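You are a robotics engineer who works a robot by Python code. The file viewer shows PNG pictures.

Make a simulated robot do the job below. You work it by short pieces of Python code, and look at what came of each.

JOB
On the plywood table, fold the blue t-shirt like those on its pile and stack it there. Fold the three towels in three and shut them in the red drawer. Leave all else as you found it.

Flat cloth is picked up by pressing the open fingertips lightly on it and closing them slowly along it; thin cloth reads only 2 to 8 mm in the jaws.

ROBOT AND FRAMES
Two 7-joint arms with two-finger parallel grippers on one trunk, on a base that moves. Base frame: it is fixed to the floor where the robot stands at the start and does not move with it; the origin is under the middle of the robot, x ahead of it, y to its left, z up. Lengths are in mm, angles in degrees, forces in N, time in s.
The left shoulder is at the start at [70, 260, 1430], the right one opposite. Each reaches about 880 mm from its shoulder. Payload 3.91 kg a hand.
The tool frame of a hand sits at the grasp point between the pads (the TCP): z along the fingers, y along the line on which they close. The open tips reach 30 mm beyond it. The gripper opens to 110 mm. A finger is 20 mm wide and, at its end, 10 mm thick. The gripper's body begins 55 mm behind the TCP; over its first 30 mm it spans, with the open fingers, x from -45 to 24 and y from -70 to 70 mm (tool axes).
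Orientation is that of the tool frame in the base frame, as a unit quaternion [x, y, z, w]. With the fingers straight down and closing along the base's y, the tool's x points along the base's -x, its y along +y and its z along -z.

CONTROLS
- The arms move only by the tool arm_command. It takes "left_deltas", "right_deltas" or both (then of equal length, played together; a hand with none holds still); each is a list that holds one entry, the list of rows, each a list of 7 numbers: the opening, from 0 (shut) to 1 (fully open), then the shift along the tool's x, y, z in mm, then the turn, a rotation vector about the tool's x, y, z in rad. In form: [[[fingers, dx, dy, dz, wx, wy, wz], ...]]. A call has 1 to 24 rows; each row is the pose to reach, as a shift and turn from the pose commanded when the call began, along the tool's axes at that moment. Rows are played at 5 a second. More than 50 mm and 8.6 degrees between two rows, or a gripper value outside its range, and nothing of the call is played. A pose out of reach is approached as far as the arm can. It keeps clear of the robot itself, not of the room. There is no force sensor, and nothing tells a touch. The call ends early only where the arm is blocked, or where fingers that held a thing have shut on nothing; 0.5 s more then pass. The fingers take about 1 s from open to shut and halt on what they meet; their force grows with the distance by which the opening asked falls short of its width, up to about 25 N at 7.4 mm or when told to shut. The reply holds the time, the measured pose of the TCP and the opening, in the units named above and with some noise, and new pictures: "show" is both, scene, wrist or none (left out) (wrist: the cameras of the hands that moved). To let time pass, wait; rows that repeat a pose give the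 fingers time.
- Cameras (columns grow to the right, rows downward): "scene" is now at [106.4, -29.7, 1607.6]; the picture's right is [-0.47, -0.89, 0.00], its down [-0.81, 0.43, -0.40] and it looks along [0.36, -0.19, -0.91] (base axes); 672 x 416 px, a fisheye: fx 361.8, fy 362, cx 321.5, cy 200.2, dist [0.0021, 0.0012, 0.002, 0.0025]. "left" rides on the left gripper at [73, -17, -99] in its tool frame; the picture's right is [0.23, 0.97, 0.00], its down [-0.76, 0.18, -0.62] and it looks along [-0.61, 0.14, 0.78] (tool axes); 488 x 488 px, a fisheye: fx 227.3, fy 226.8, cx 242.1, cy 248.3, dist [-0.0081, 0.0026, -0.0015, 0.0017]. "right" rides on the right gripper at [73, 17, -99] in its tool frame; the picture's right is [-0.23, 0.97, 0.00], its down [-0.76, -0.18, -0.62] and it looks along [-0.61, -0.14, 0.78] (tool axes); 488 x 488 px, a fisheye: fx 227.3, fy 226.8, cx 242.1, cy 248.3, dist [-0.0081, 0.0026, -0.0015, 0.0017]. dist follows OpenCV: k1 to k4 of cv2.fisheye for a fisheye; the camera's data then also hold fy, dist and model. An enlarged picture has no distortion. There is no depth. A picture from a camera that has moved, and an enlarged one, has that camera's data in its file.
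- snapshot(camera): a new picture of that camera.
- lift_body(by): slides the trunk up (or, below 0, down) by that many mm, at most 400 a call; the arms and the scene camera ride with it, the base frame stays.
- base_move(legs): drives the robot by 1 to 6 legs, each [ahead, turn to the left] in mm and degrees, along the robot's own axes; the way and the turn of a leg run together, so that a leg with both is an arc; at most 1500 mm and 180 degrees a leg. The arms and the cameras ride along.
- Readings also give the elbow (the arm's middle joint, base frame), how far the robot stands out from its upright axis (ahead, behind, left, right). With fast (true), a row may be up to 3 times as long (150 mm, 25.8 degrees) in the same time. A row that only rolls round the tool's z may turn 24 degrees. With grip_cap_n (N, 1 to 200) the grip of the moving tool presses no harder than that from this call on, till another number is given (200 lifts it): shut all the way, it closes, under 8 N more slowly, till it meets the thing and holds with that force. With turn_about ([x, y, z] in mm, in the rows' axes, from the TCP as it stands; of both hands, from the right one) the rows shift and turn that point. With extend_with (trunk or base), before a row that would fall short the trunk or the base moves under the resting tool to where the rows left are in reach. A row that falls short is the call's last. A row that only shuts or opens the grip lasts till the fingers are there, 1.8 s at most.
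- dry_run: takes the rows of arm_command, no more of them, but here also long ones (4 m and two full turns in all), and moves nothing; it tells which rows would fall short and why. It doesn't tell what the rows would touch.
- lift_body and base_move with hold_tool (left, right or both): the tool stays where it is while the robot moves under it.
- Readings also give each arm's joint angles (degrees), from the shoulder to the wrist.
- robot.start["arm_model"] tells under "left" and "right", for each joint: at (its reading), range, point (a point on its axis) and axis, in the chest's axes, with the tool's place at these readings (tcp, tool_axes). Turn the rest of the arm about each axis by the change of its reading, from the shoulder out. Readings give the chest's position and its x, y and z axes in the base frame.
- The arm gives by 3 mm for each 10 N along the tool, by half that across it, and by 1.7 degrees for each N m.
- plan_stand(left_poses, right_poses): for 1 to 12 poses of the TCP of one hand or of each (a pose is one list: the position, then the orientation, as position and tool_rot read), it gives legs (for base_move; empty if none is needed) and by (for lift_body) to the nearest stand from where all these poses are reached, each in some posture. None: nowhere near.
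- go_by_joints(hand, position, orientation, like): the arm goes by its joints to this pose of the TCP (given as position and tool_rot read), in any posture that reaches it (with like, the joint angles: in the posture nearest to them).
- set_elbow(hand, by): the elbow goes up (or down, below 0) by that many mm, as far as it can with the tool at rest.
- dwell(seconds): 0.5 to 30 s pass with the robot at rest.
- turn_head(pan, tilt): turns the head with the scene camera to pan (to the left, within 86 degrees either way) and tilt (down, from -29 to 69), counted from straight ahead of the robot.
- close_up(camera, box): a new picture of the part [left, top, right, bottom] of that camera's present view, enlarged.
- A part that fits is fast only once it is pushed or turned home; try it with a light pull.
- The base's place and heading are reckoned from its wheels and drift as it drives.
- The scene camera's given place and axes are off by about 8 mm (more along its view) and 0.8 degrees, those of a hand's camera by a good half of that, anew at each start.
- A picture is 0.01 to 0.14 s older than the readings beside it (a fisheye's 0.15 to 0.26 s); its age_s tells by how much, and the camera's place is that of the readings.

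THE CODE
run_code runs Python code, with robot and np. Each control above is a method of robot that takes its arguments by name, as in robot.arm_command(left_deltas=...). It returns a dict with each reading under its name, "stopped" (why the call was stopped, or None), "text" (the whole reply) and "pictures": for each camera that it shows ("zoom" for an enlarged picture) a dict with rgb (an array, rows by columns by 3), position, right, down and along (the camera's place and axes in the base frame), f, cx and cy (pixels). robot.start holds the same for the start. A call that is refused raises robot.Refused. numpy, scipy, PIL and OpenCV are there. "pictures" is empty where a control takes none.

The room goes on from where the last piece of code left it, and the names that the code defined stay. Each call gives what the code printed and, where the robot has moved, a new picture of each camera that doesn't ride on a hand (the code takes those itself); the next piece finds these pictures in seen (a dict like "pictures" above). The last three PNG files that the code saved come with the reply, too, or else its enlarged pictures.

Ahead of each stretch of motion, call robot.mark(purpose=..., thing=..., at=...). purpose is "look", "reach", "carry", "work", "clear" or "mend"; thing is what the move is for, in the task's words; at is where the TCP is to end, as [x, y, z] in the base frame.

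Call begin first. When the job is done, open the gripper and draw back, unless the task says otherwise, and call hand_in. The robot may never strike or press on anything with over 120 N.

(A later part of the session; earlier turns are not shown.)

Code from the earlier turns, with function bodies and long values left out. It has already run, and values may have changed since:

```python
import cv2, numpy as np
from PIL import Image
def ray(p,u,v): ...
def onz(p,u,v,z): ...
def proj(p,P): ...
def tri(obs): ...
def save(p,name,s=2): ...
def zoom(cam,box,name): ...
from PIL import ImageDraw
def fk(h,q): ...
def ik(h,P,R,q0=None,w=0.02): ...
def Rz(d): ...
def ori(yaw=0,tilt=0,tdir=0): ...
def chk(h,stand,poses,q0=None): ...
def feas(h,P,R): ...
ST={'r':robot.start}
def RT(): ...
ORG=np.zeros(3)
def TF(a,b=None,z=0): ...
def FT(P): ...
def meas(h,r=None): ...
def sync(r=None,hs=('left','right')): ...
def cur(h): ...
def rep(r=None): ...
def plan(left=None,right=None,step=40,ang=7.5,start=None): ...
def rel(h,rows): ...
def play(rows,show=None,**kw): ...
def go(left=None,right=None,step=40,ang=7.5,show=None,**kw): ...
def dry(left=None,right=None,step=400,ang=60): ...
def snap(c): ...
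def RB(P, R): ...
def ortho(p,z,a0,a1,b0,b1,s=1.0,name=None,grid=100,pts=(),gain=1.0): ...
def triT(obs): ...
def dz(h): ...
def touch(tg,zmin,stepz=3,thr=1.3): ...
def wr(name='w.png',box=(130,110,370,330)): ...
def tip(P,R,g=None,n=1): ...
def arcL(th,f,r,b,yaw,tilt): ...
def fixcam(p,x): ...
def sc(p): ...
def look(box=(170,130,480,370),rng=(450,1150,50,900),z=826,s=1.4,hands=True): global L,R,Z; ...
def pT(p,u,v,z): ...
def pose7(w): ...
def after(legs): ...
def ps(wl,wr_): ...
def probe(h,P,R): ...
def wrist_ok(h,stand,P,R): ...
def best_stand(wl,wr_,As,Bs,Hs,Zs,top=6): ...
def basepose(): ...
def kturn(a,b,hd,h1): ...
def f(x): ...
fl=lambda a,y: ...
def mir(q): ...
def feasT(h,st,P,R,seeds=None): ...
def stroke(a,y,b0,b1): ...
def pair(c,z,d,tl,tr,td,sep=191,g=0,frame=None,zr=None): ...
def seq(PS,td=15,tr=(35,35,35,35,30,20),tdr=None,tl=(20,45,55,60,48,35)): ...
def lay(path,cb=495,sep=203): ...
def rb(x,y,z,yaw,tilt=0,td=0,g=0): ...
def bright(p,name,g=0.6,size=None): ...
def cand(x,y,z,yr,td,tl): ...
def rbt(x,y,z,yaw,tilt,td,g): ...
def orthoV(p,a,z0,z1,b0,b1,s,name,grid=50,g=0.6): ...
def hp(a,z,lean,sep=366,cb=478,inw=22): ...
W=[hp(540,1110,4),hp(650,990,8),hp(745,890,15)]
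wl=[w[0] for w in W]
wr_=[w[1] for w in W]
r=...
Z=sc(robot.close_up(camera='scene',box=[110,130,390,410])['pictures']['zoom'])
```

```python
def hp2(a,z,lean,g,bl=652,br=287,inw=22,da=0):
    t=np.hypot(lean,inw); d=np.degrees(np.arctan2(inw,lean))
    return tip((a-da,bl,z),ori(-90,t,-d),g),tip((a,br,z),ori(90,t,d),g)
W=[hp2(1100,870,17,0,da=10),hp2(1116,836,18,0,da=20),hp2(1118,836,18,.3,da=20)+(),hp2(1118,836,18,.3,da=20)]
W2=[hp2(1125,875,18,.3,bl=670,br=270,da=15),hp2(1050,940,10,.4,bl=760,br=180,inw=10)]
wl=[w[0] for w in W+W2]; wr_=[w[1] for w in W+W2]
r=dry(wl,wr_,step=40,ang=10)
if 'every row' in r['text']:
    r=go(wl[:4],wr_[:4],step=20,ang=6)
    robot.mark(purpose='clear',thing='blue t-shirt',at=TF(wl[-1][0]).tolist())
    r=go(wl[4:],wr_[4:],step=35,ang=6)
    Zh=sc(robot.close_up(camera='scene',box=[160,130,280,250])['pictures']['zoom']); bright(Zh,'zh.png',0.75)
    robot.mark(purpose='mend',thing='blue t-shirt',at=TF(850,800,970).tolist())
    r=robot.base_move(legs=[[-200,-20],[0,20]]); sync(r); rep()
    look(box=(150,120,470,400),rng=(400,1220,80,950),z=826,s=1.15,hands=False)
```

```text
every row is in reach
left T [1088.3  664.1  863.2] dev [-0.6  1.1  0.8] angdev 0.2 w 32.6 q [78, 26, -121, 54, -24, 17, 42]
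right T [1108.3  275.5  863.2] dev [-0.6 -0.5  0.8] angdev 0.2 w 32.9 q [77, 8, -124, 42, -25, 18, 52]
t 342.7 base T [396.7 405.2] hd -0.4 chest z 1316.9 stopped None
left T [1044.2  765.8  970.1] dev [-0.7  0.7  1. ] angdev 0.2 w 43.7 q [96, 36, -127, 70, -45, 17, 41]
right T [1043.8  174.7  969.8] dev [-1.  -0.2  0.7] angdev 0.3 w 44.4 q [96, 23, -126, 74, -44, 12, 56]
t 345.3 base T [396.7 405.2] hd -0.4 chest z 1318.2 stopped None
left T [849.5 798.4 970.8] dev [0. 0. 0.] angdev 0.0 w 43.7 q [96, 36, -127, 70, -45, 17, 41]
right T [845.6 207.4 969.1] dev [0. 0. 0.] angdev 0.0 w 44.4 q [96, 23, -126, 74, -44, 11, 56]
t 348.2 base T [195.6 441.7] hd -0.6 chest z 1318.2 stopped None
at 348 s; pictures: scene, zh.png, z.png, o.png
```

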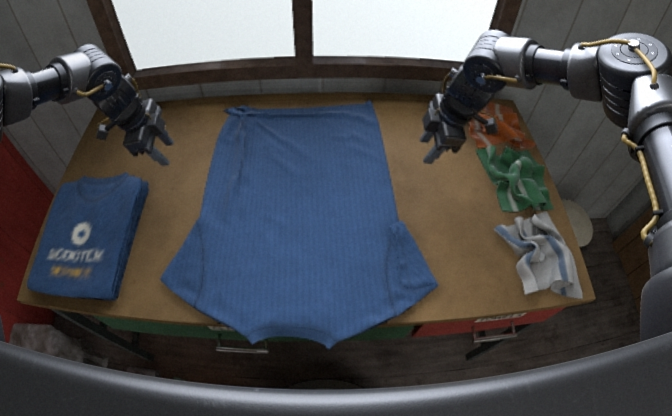

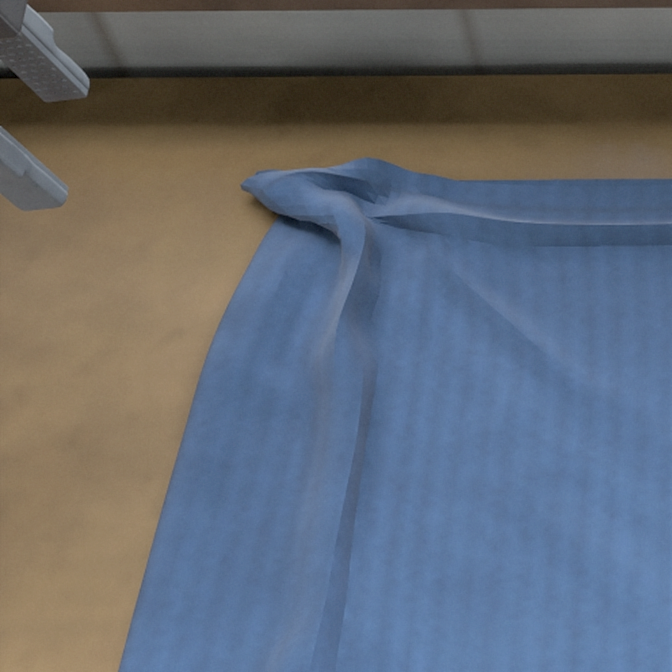

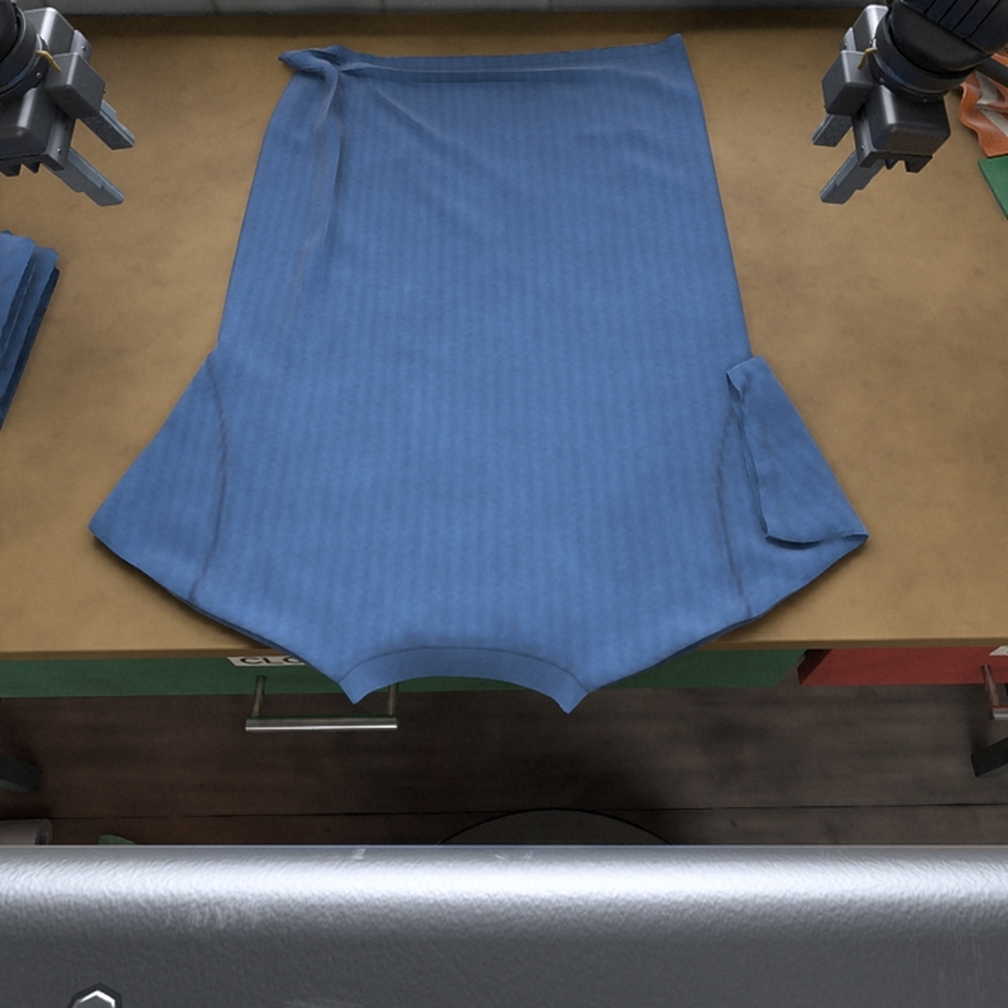

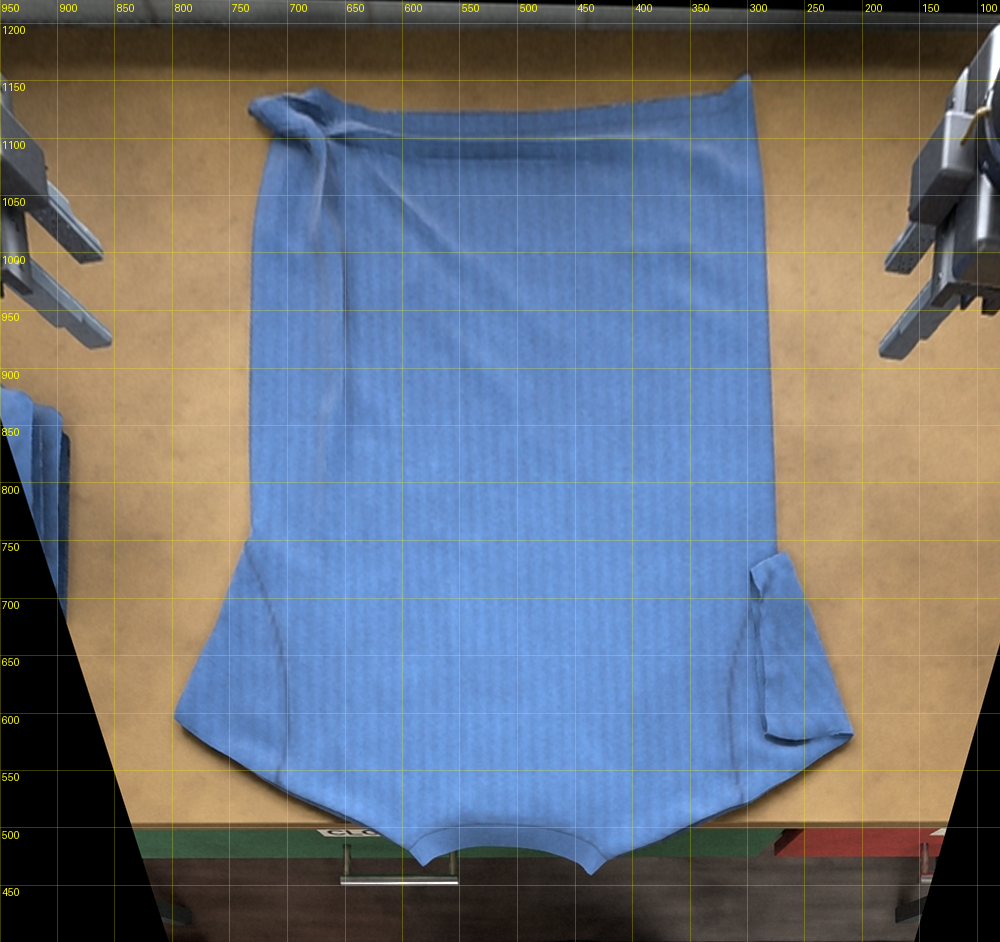

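```python
pl=np.array([608,773,856.]); pr=np.array([603,238,856.])
RLs=ori(-27); RRs=ori(27)
wl=[(pl+[0,0,35],RLs,.4)]; wr_=[(pr+[0,0,35],RRs,.4)]
r=dry(wl+[(pl,None,None),((605,642,965),ori(-35),0),((603,525,866),ori(-40),0)],wr_+[(pr,None,None)]*3,step=60,ang=15)
r2=dry(None,wr_+[(pr,None,None),((600,372,965),ori(35),0),((598,486,866),ori(40),0),((598,530,872),ori(40),0)],step=60,ang=15)
if 'every row' in r['text'] and 'every row' in r2['text']:
    robot.mark(purpose='reach',thing='blue t-shirt',at=TF(pl).tolist())
    r=go(wl,wr_,step=35,ang=7)
    L=snap('left'); R=snap('right')
    a=ortho(L,830,520,700,690,850,3,'a.png',grid=20,gain=1.3); b=ortho(R,830,520,700,160,320,3,'b.png',grid=20,gain=1.3)
    Image.fromarray(np.hstack([np.array(Image.open('a.png')),np.array(Image.open('b.png'))])).save('o.png')
    import os; os.remove('a.png'); os.remove('b.png')
```

```text
every row is in reach
every row is in reach
left T [608.1 774.8 890.9] dev [ 0.1  1.8 -0.1] angdev 0.3 w 43.7 q [83, 49, -118, 114, -61, -17, 125]
right T [602.5 238.6 891.3] dev [-0.5  0.6  0.3] angdev 0.3 w 44.4 q [84, 27, -120, 115, -62, -18, 147]
t 350.9 base T [195.6 441.7] hd -0.6 chest z 1318.2 stopped None
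at 351 s; pictures: scene, o.png
```

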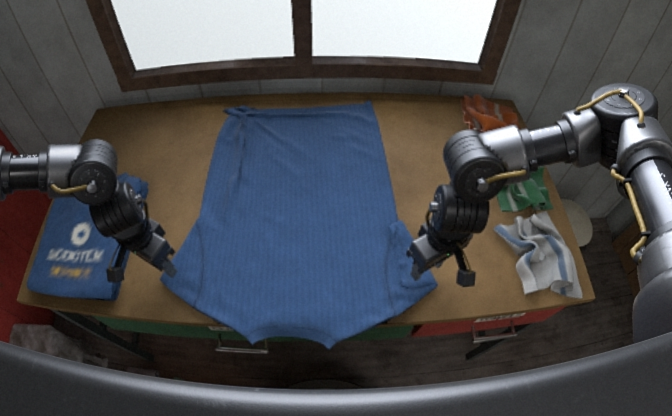

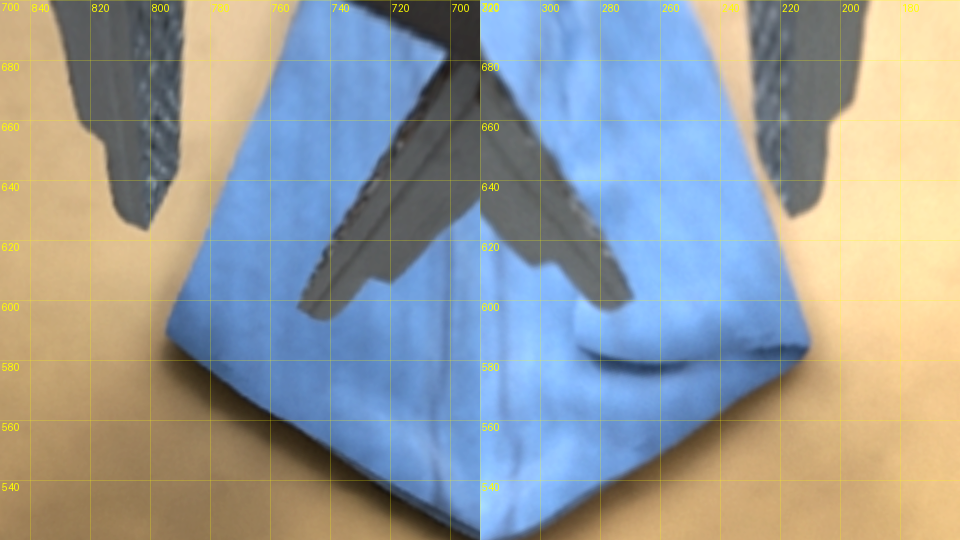

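```python
pl=np.array([606,768,854.]); pr=np.array([602,234,854.])
ul=np.array([-.454,-.891,0]); ur=np.array([-.454,.891,0])
r=go([(pl+[0,0,10],None,None),(pl,None,None,2),(pl+12*ul,None,0,8),(pl+12*ul,None,0,1)],[(pr+[0,0,10],None,None),(pr,None,None,2),(pr+12*ur,None,0,8),(pr+12*ur,None,0,1)],step=25)
if ST['r']['left_width']>2 and ST['r']['right_width']>2:
    robot.mark(purpose='work',thing='blue t-shirt',at=TF(598,523,868).tolist())
    r=go([((601,715,915),ori(-30),0),((600,642,962),ori(-35),0),((599,575,918),ori(-38),0),((598,523,868),ori(-40),0)],None,step=22)
    look(box=(160,170,460,400),rng=(440,900,200,820),z=830,s=1.6)
```

```text
left T [600.3 758.3 854.7] dev [-0.3  1.   0.7] angdev 0.3 w 5.8 q [78, 46, -118, 111, -58, -21, 125]
right T [596.5 245.6 855.4] dev [-0.   0.9  1.4] angdev 0.3 w 7.0 q [79, 25, -120, 110, -60, -21, 144]
t 353.7 base T [195.6 441.7] hd -0.6 chest z 1318.2 stopped None
left T [597.3 524.5 868.4] dev [-0.7  1.5  0.4] angdev 0.0 w 5.5 q [78, 10, -114, 105, -67, -18, 144]
right T [596.4 246.  855.4] dev [-0.2  1.3  1.4] angdev 0.2 w 7.0 q [80, 25, -122, 110, -59, -20, 145]
t 357.6 base T [195.6 441.7] hd -0.6 chest z 1318.4 stopped None
at 358 s; pictures: scene, z.png, o.png, w.png
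```

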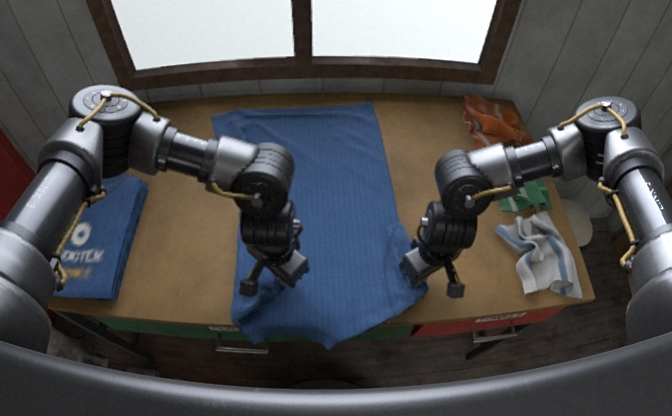

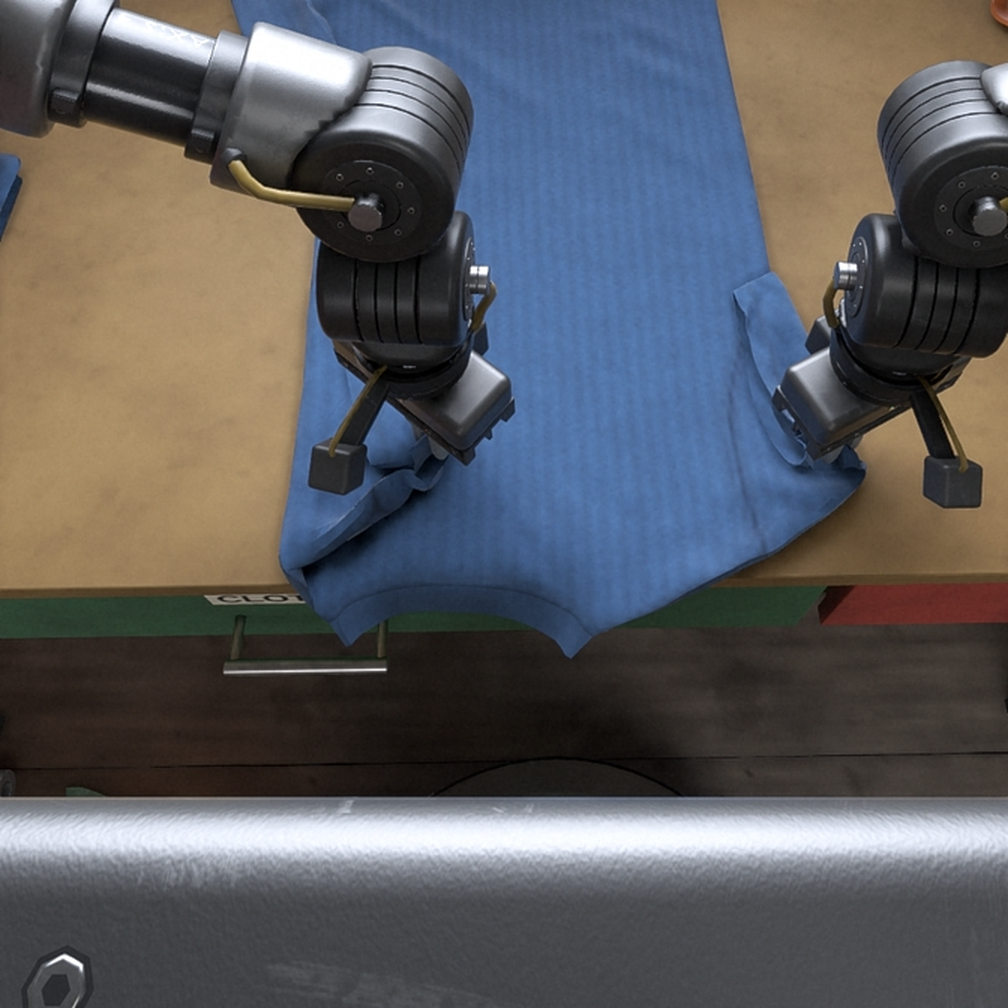

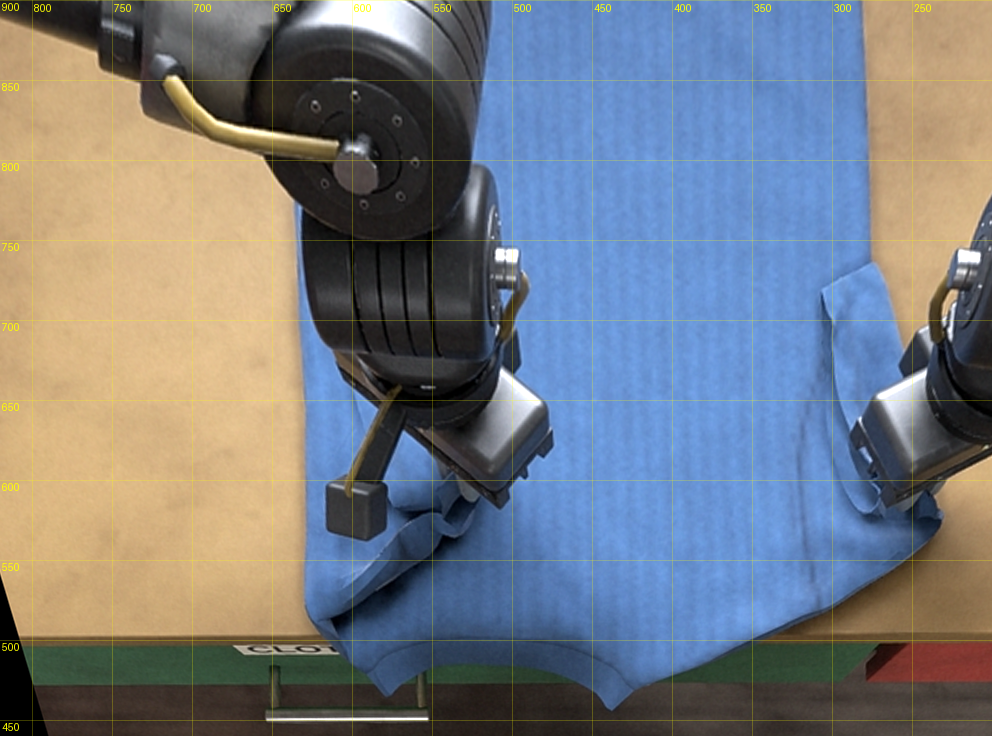

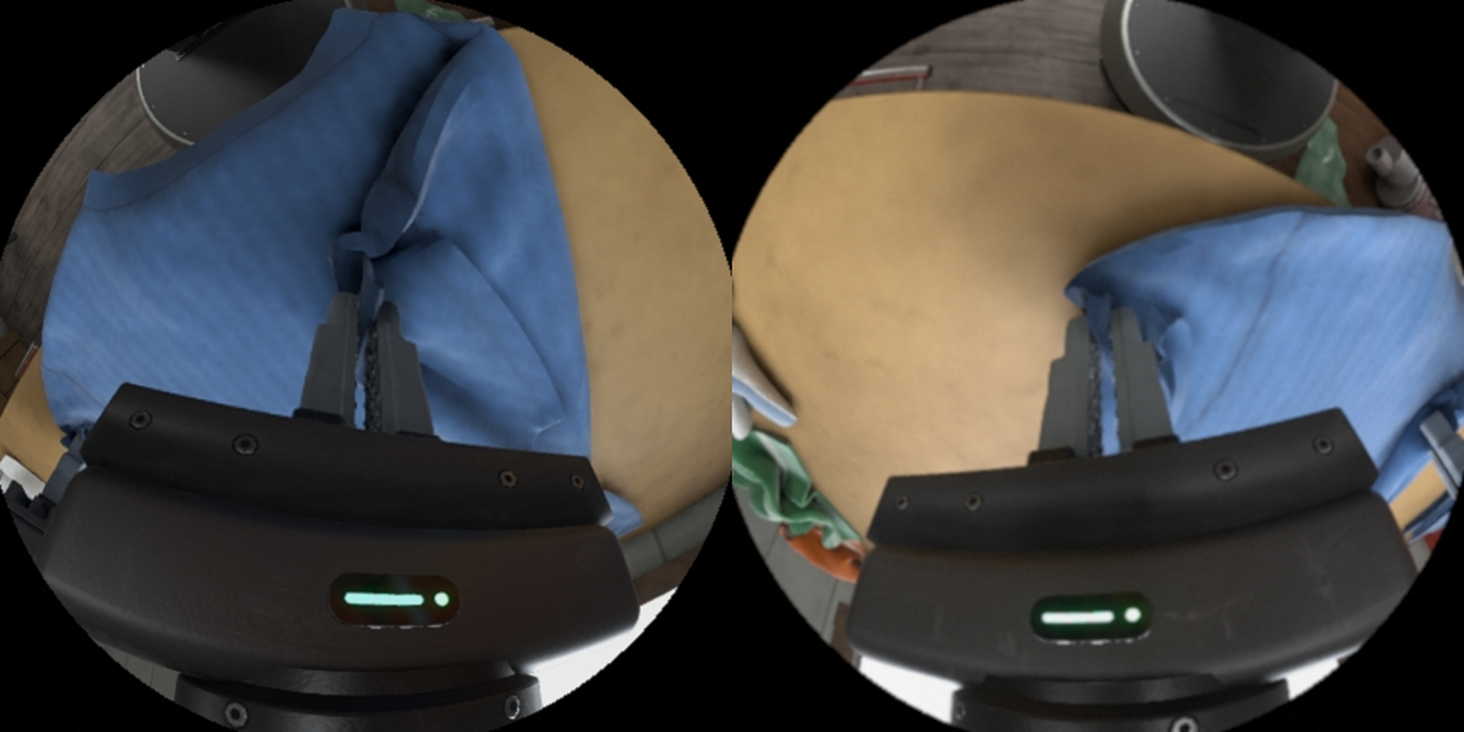

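```python
r=go([((596,533,864),None,0),((592,522,866),None,.25,3),((588,500,874),None,.3,2),((600,520,930),None,.3)],None,step=25)
wl=[((620,640,975),ori(-35),.35),((640,730,990),ori(-30),.4),((660,790,990),ori(-27),.4),((660,800,990),ori(-27),.4)]
wr_=[((597,295,915),ori(30),0),((596,368,962),ori(35),0),((595,432,918),ori(38),0),((594,478,868),ori(40),0)]
robot.mark(purpose='work',thing='blue t-shirt',at=TF(594,478,868).tolist())
r=go(wl,wr_,step=28)
look(box=(160,90,460,390),rng=(440,1200,200,820),z=830,s=1.35)
```

```text
left T [599.  521.8 930.2] dev [-1.   1.8  0.2] angdev 0.1 w 33.6 q [85, 10, -110, 112, -72, -13, 151]
right T [596.4 246.  855.3] dev [-0.2  1.3  1.3] angdev 0.2 w 7.0 q [80, 25, -122, 111, -59, -20, 145]
t 360.1 base T [195.6 441.7] hd -0.6 chest z 1318.0 stopped None
left T [659.8 801.6 989.7] dev [-0.2  1.6 -0.3] angdev 0.3 w 42.5 q [95, 52, -112, 112, -72, -3, 122]
right T [593.6 479.  868.8] dev [-0.4  1.   0.8] angdev 0.4 w 6.7 q [80, -10, -117, 89, -65, -10, 149]
t 363.6 base T [195.6 441.7] hd -0.6 chest z 1318.4 stopped None
at 364 s; pictures: scene, z.png, o.png, w.png
```

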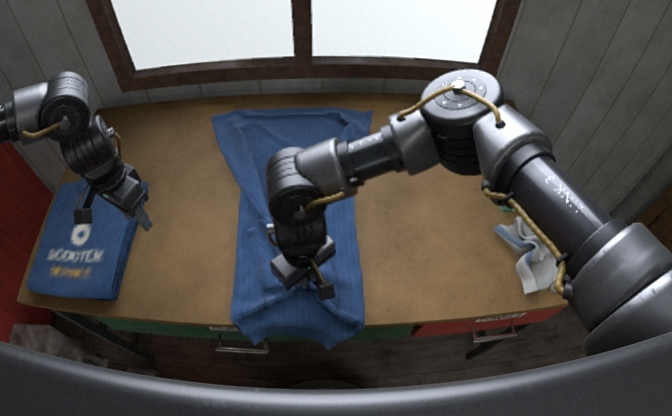

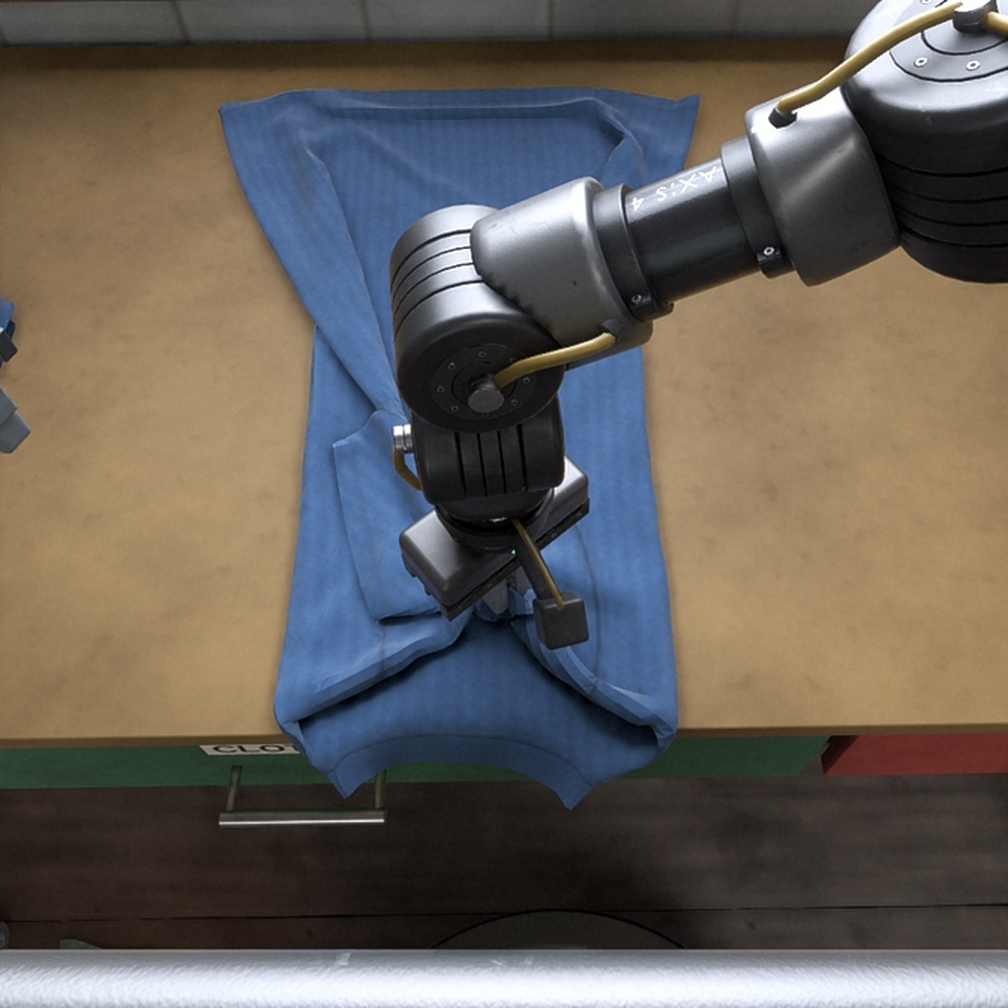

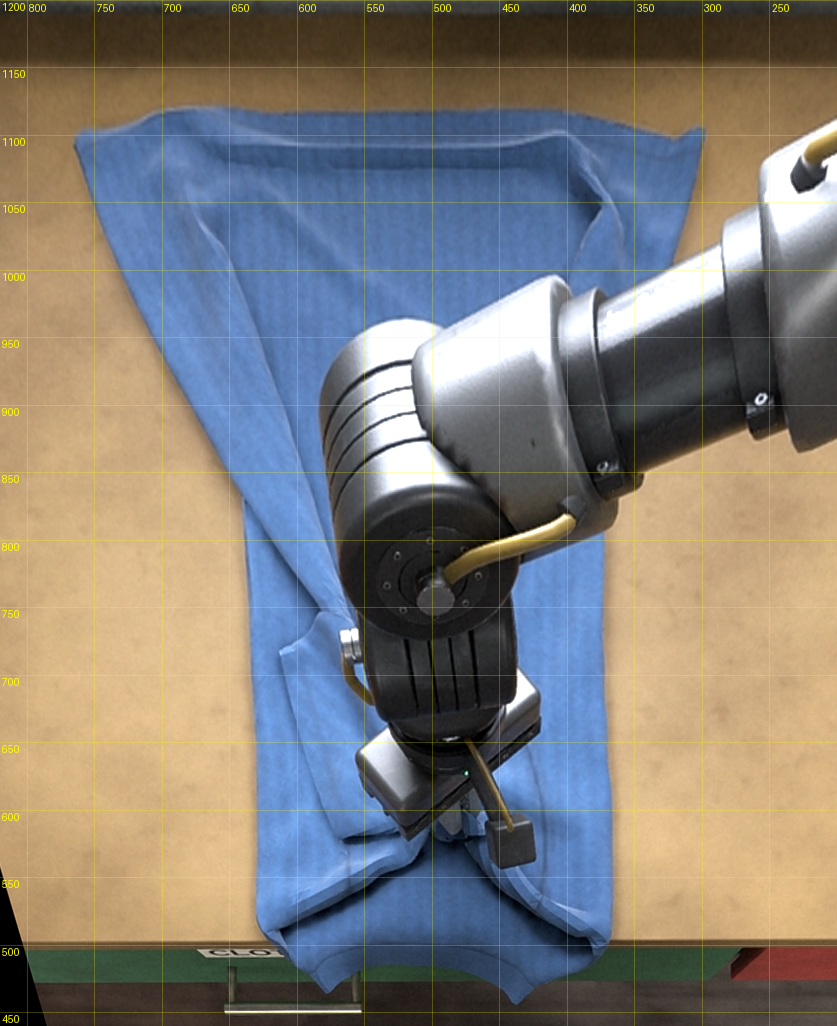

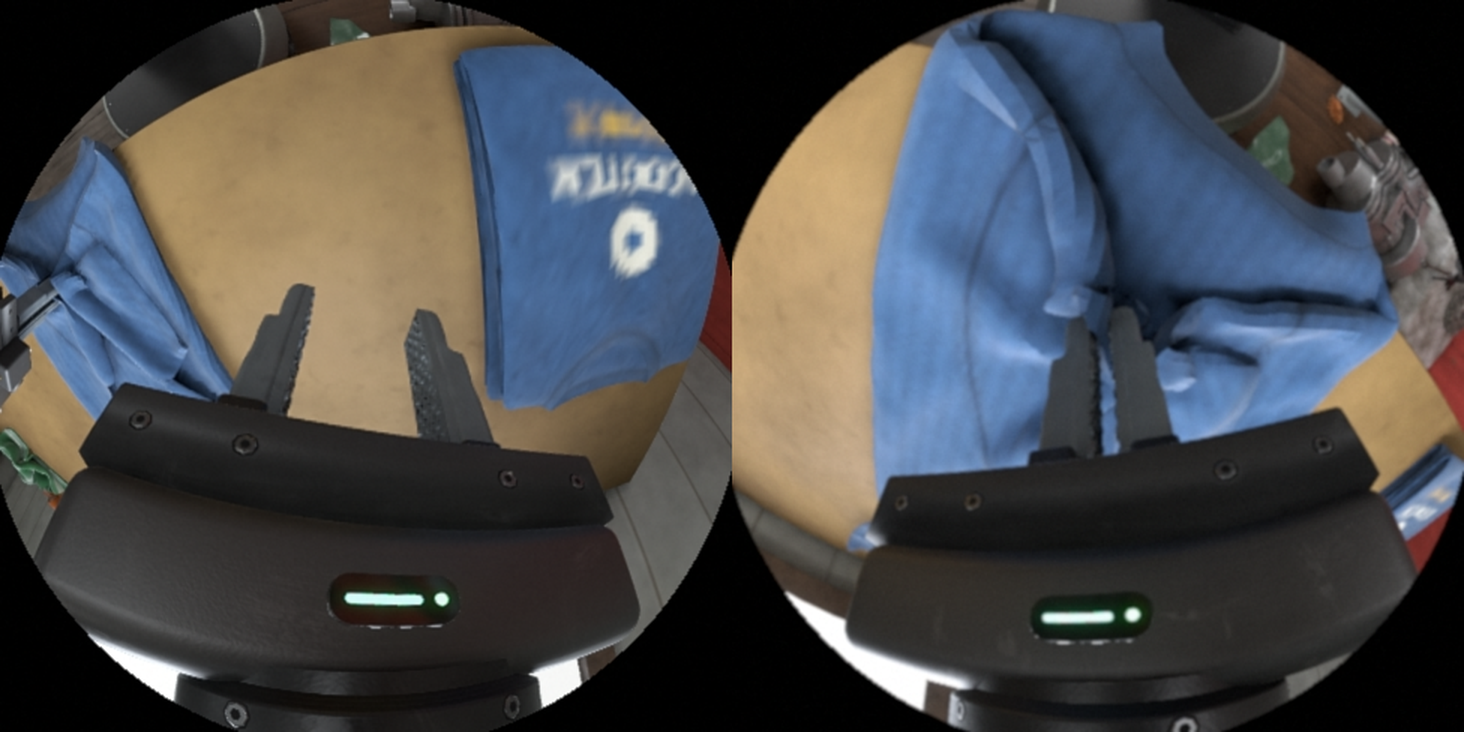

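```python
r=go(None,[((593,474,864),None,0),((590,484,866),None,.25,3),((586,504,876),None,.3,2),((600,485,935),None,.3),((680,300,1000),ori(20),.4)],step=30)
robot.mark(purpose='reach',thing='blue t-shirt',at=TF(1085,735,890).tolist())
r=robot.base_move(legs=[[240,22],[0,-21.5]]); sync(r); rep()
look(box=(190,120,470,400),rng=(600,1200,200,850),z=828,s=1.5,hands=False)
```

```text
left T [660.1 801.3 989.4] dev [ 0.1  1.3 -0.6] angdev 0.4 w 42.5 q [96, 52, -114, 112, -71, -3, 122]
right T [679.2 301.4 999.6] dev [-0.8  1.4 -0.4] angdev 0.1 w 42.7 q [95, 19, -110, 105, -71, 0, 155]
t 368.4 base T [195.6 441.7] hd -0.6 chest z 1319.9 stopped None
left T [887.8 844.8 989.8] dev [0. 0. 0.] angdev 0.0 w 42.5 q [96, 52, -114, 112, -71, -3, 122]
right T [911.  344.8 999.6] dev [0. 0. 0.] angdev 0.0 w 42.7 q [95, 19, -110, 105, -72, 0, 155]
t 371.8 base T [424.7 485.2] hd -0.4 chest z 1319.9 stopped None
at 372 s; pictures: scene, z.png, o.png
```

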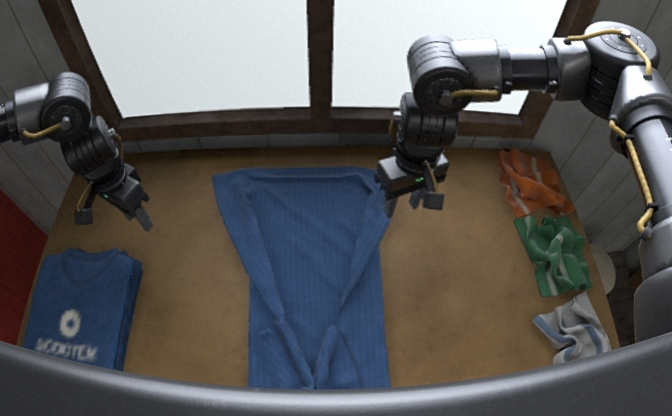

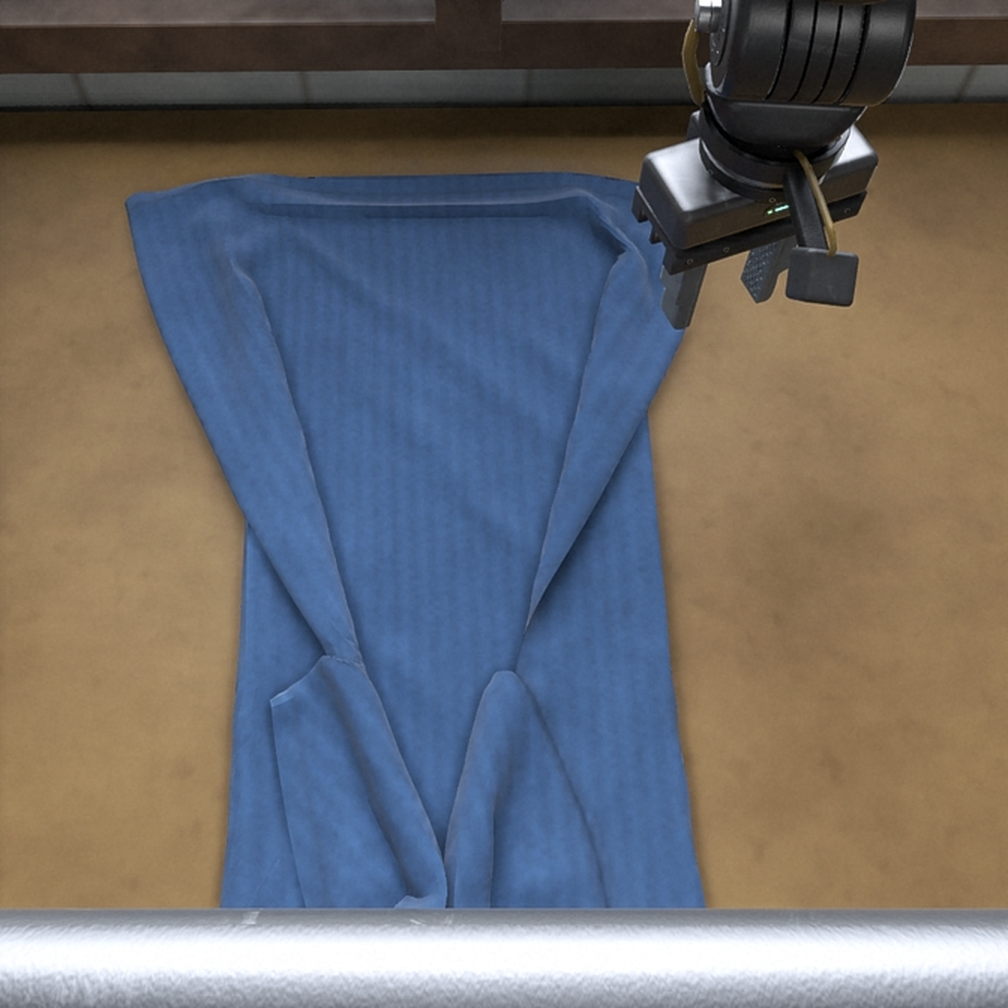

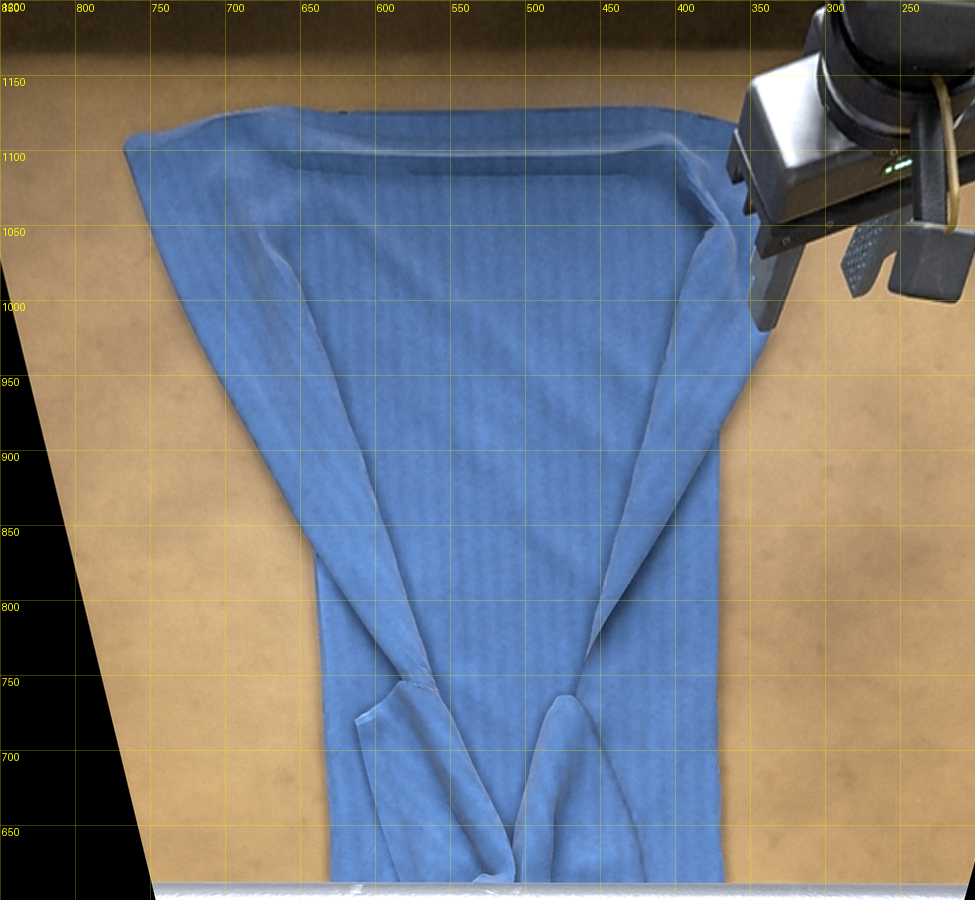

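```python
pl=np.array([1088,745,852.]); pr=np.array([1088,322,852.])
wl=[(pl+[0,0,40],ori(0),.4)]; wr_=[(pr+[0,0,40],ori(0),.4)]
r=dry(wl+[(pl,None,None),((1105,660,915),ori(0,5,0),0),((1115,594,864),ori(0,8,0),0)],wr_+[(pr,None,None)]*3,step=60,ang=15)
r2=dry(None,wr_+[(pr,None,None),((1105,396,915),ori(0,5,0),0),((1115,450,864),ori(0,8,0),0),((1115,490,872),ori(0,8,0),0)],step=60,ang=15)
def two(z,ra,rb_,s=3,gain=1.4,grid=20):
    global L,R
    L=snap('left'); R=snap('right')
    ortho(L,z,*ra,s,'/tmp/_a.bmp',grid=grid,gain=gain); ortho(R,z,*rb_,s,'/tmp/_b.bmp',grid=grid,gain=gain)
    Image.fromarray(np.hstack([np.array(Image.open('/tmp/_a.bmp')),np.array(Image.open('/tmp/_b.bmp'))])).save('o.png')
if 'every row' in r['text'] and 'every row' in r2['text']:
    r=go(wl,wr_,step=35,ang=7)
    two(826,(1000,1160,660,820),(1000,1160,250,410))
```

```text
every row is in reach
right hand would fall short: row 8, 9, 10 (row 8: joint 3 at its end (1 is at the shoulder); short by 10.0 mm and 0.0 degrees; the last pose is in reach with the trunk moved by -50.0 mm; with extend_with the robot looks for a place from which the rows are in reach)
at 372 s; pictures: scene
```

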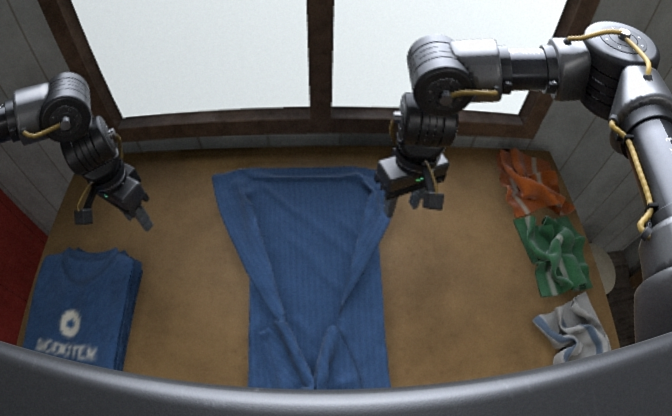

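```python
r2=dry(None,wr_+[(pr,None,None),((1102,396,915),ori(0,10,0),0),((1108,450,863),ori(0,16,0),0),((1108,490,872),ori(0,18,0),0)],step=60,ang=15)
if 'every row' in r2['text']:
    r=go(wl,wr_,step=35,ang=7)
    two(826,(1000,1160,660,820),(1000,1160,250,410))
```

```text
every row is in reach
left T [1088.   745.1  892.4] dev [-0.   0.1  0.4] angdev 0.4 w 42.5 q [81, 11, -118, 37, -64, 17, 122]
right T [1088.1  322.5  891.7] dev [ 0.1  0.5 -0.3] angdev 0.2 w 42.7 q [81, -3, -128, 31, -60, 26, 134]
t 373.9 base T [424.7 485.2] hd -0.3 chest z 1319.8 stopped None
at 374 s; pictures: scene, o.png
```

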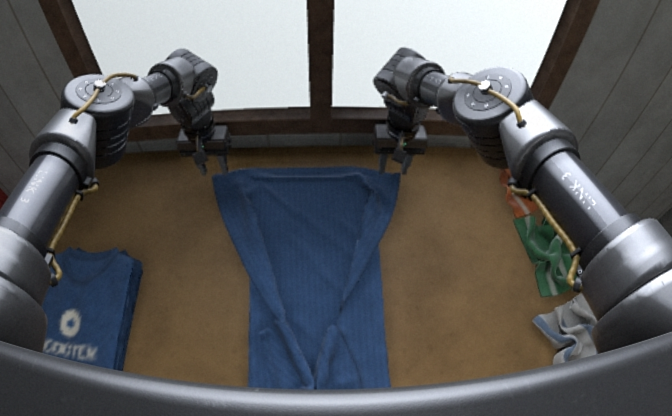

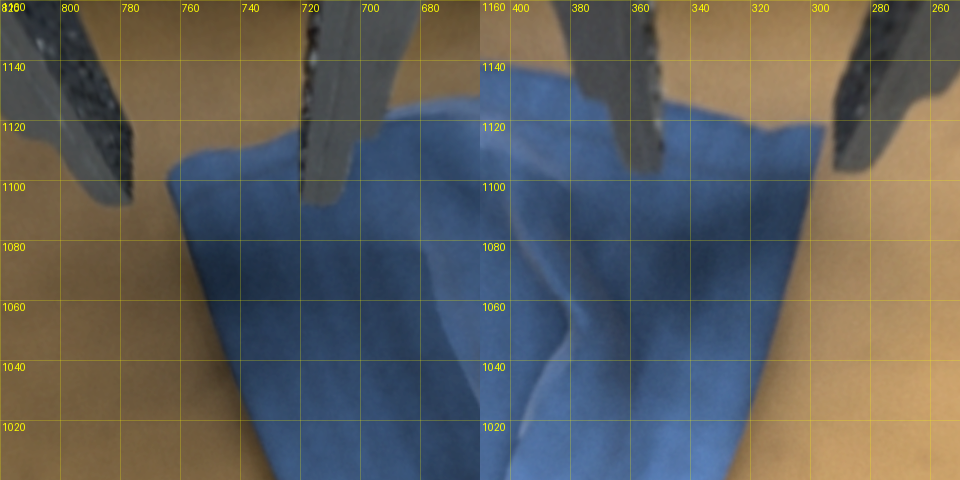

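```python
pl=np.array([1088,737,851.]); pr=np.array([1096,324,851.])
r=go([(pl+[0,0,10],None,.335),(pl,None,None,2),(pl+[0,-11,0],None,0,8),(pl+[0,-11,0],None,0,1)],[(pr+[0,0,10],None,.335),(pr,None,None,2),(pr+[0,11,0],None,0,8),(pr+[0,11,0],None,0,1)],step=25)
if ST['r']['left_width']>2 and ST['r']['right_width']>2:
    robot.mark(purpose='work',thing='blue t-shirt',at=TF(1112,598,862).tolist())
    r=go([tip((1098,700,855),ori(0,3,0),0),tip((1110,658,885),ori(0,7,0),0),tip((1118,625,860),ori(0,10,0),0),tip((1120,598,834),ori(0,12,0),0)],None,step=22)
    look(box=(190,120,470,400),rng=(600,1200,200,850),z=828,s=1.5)
```

```text
left T [1087.8  736.8  852.5] dev [-0.2 10.8  1.5] angdev 0.4 w 36.5 q [75, 4, -124, 24, -60, 25, 121]
right T [1094.2  325.1  856.6] dev [-1.8 -9.9  5.6] angdev 0.3 w 37.0 q [75, -9, -148, 19, -48, 42, 142]
t 375.1 base T [424.7 485.2] hd -0.4 chest z 1319.8 stopped None
left T [1113.2  608.8  864.2] dev [-0.6 10.8  0.9] angdev 0.2 w 0.0 q [75, -2, -112, 31, -56, 3, 129]
right T [1094.3  325.4  856.6] dev [-1.7 -9.6  5.6] angdev 0.3 w 37.0 q [75, -9, -148, 19, -48, 42, 142]
t 377.4 base T [424.7 485.2] hd -0.4 chest z 1319.7 stopped None
at 377 s; pictures: scene, z.png, o.png, w.png
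```

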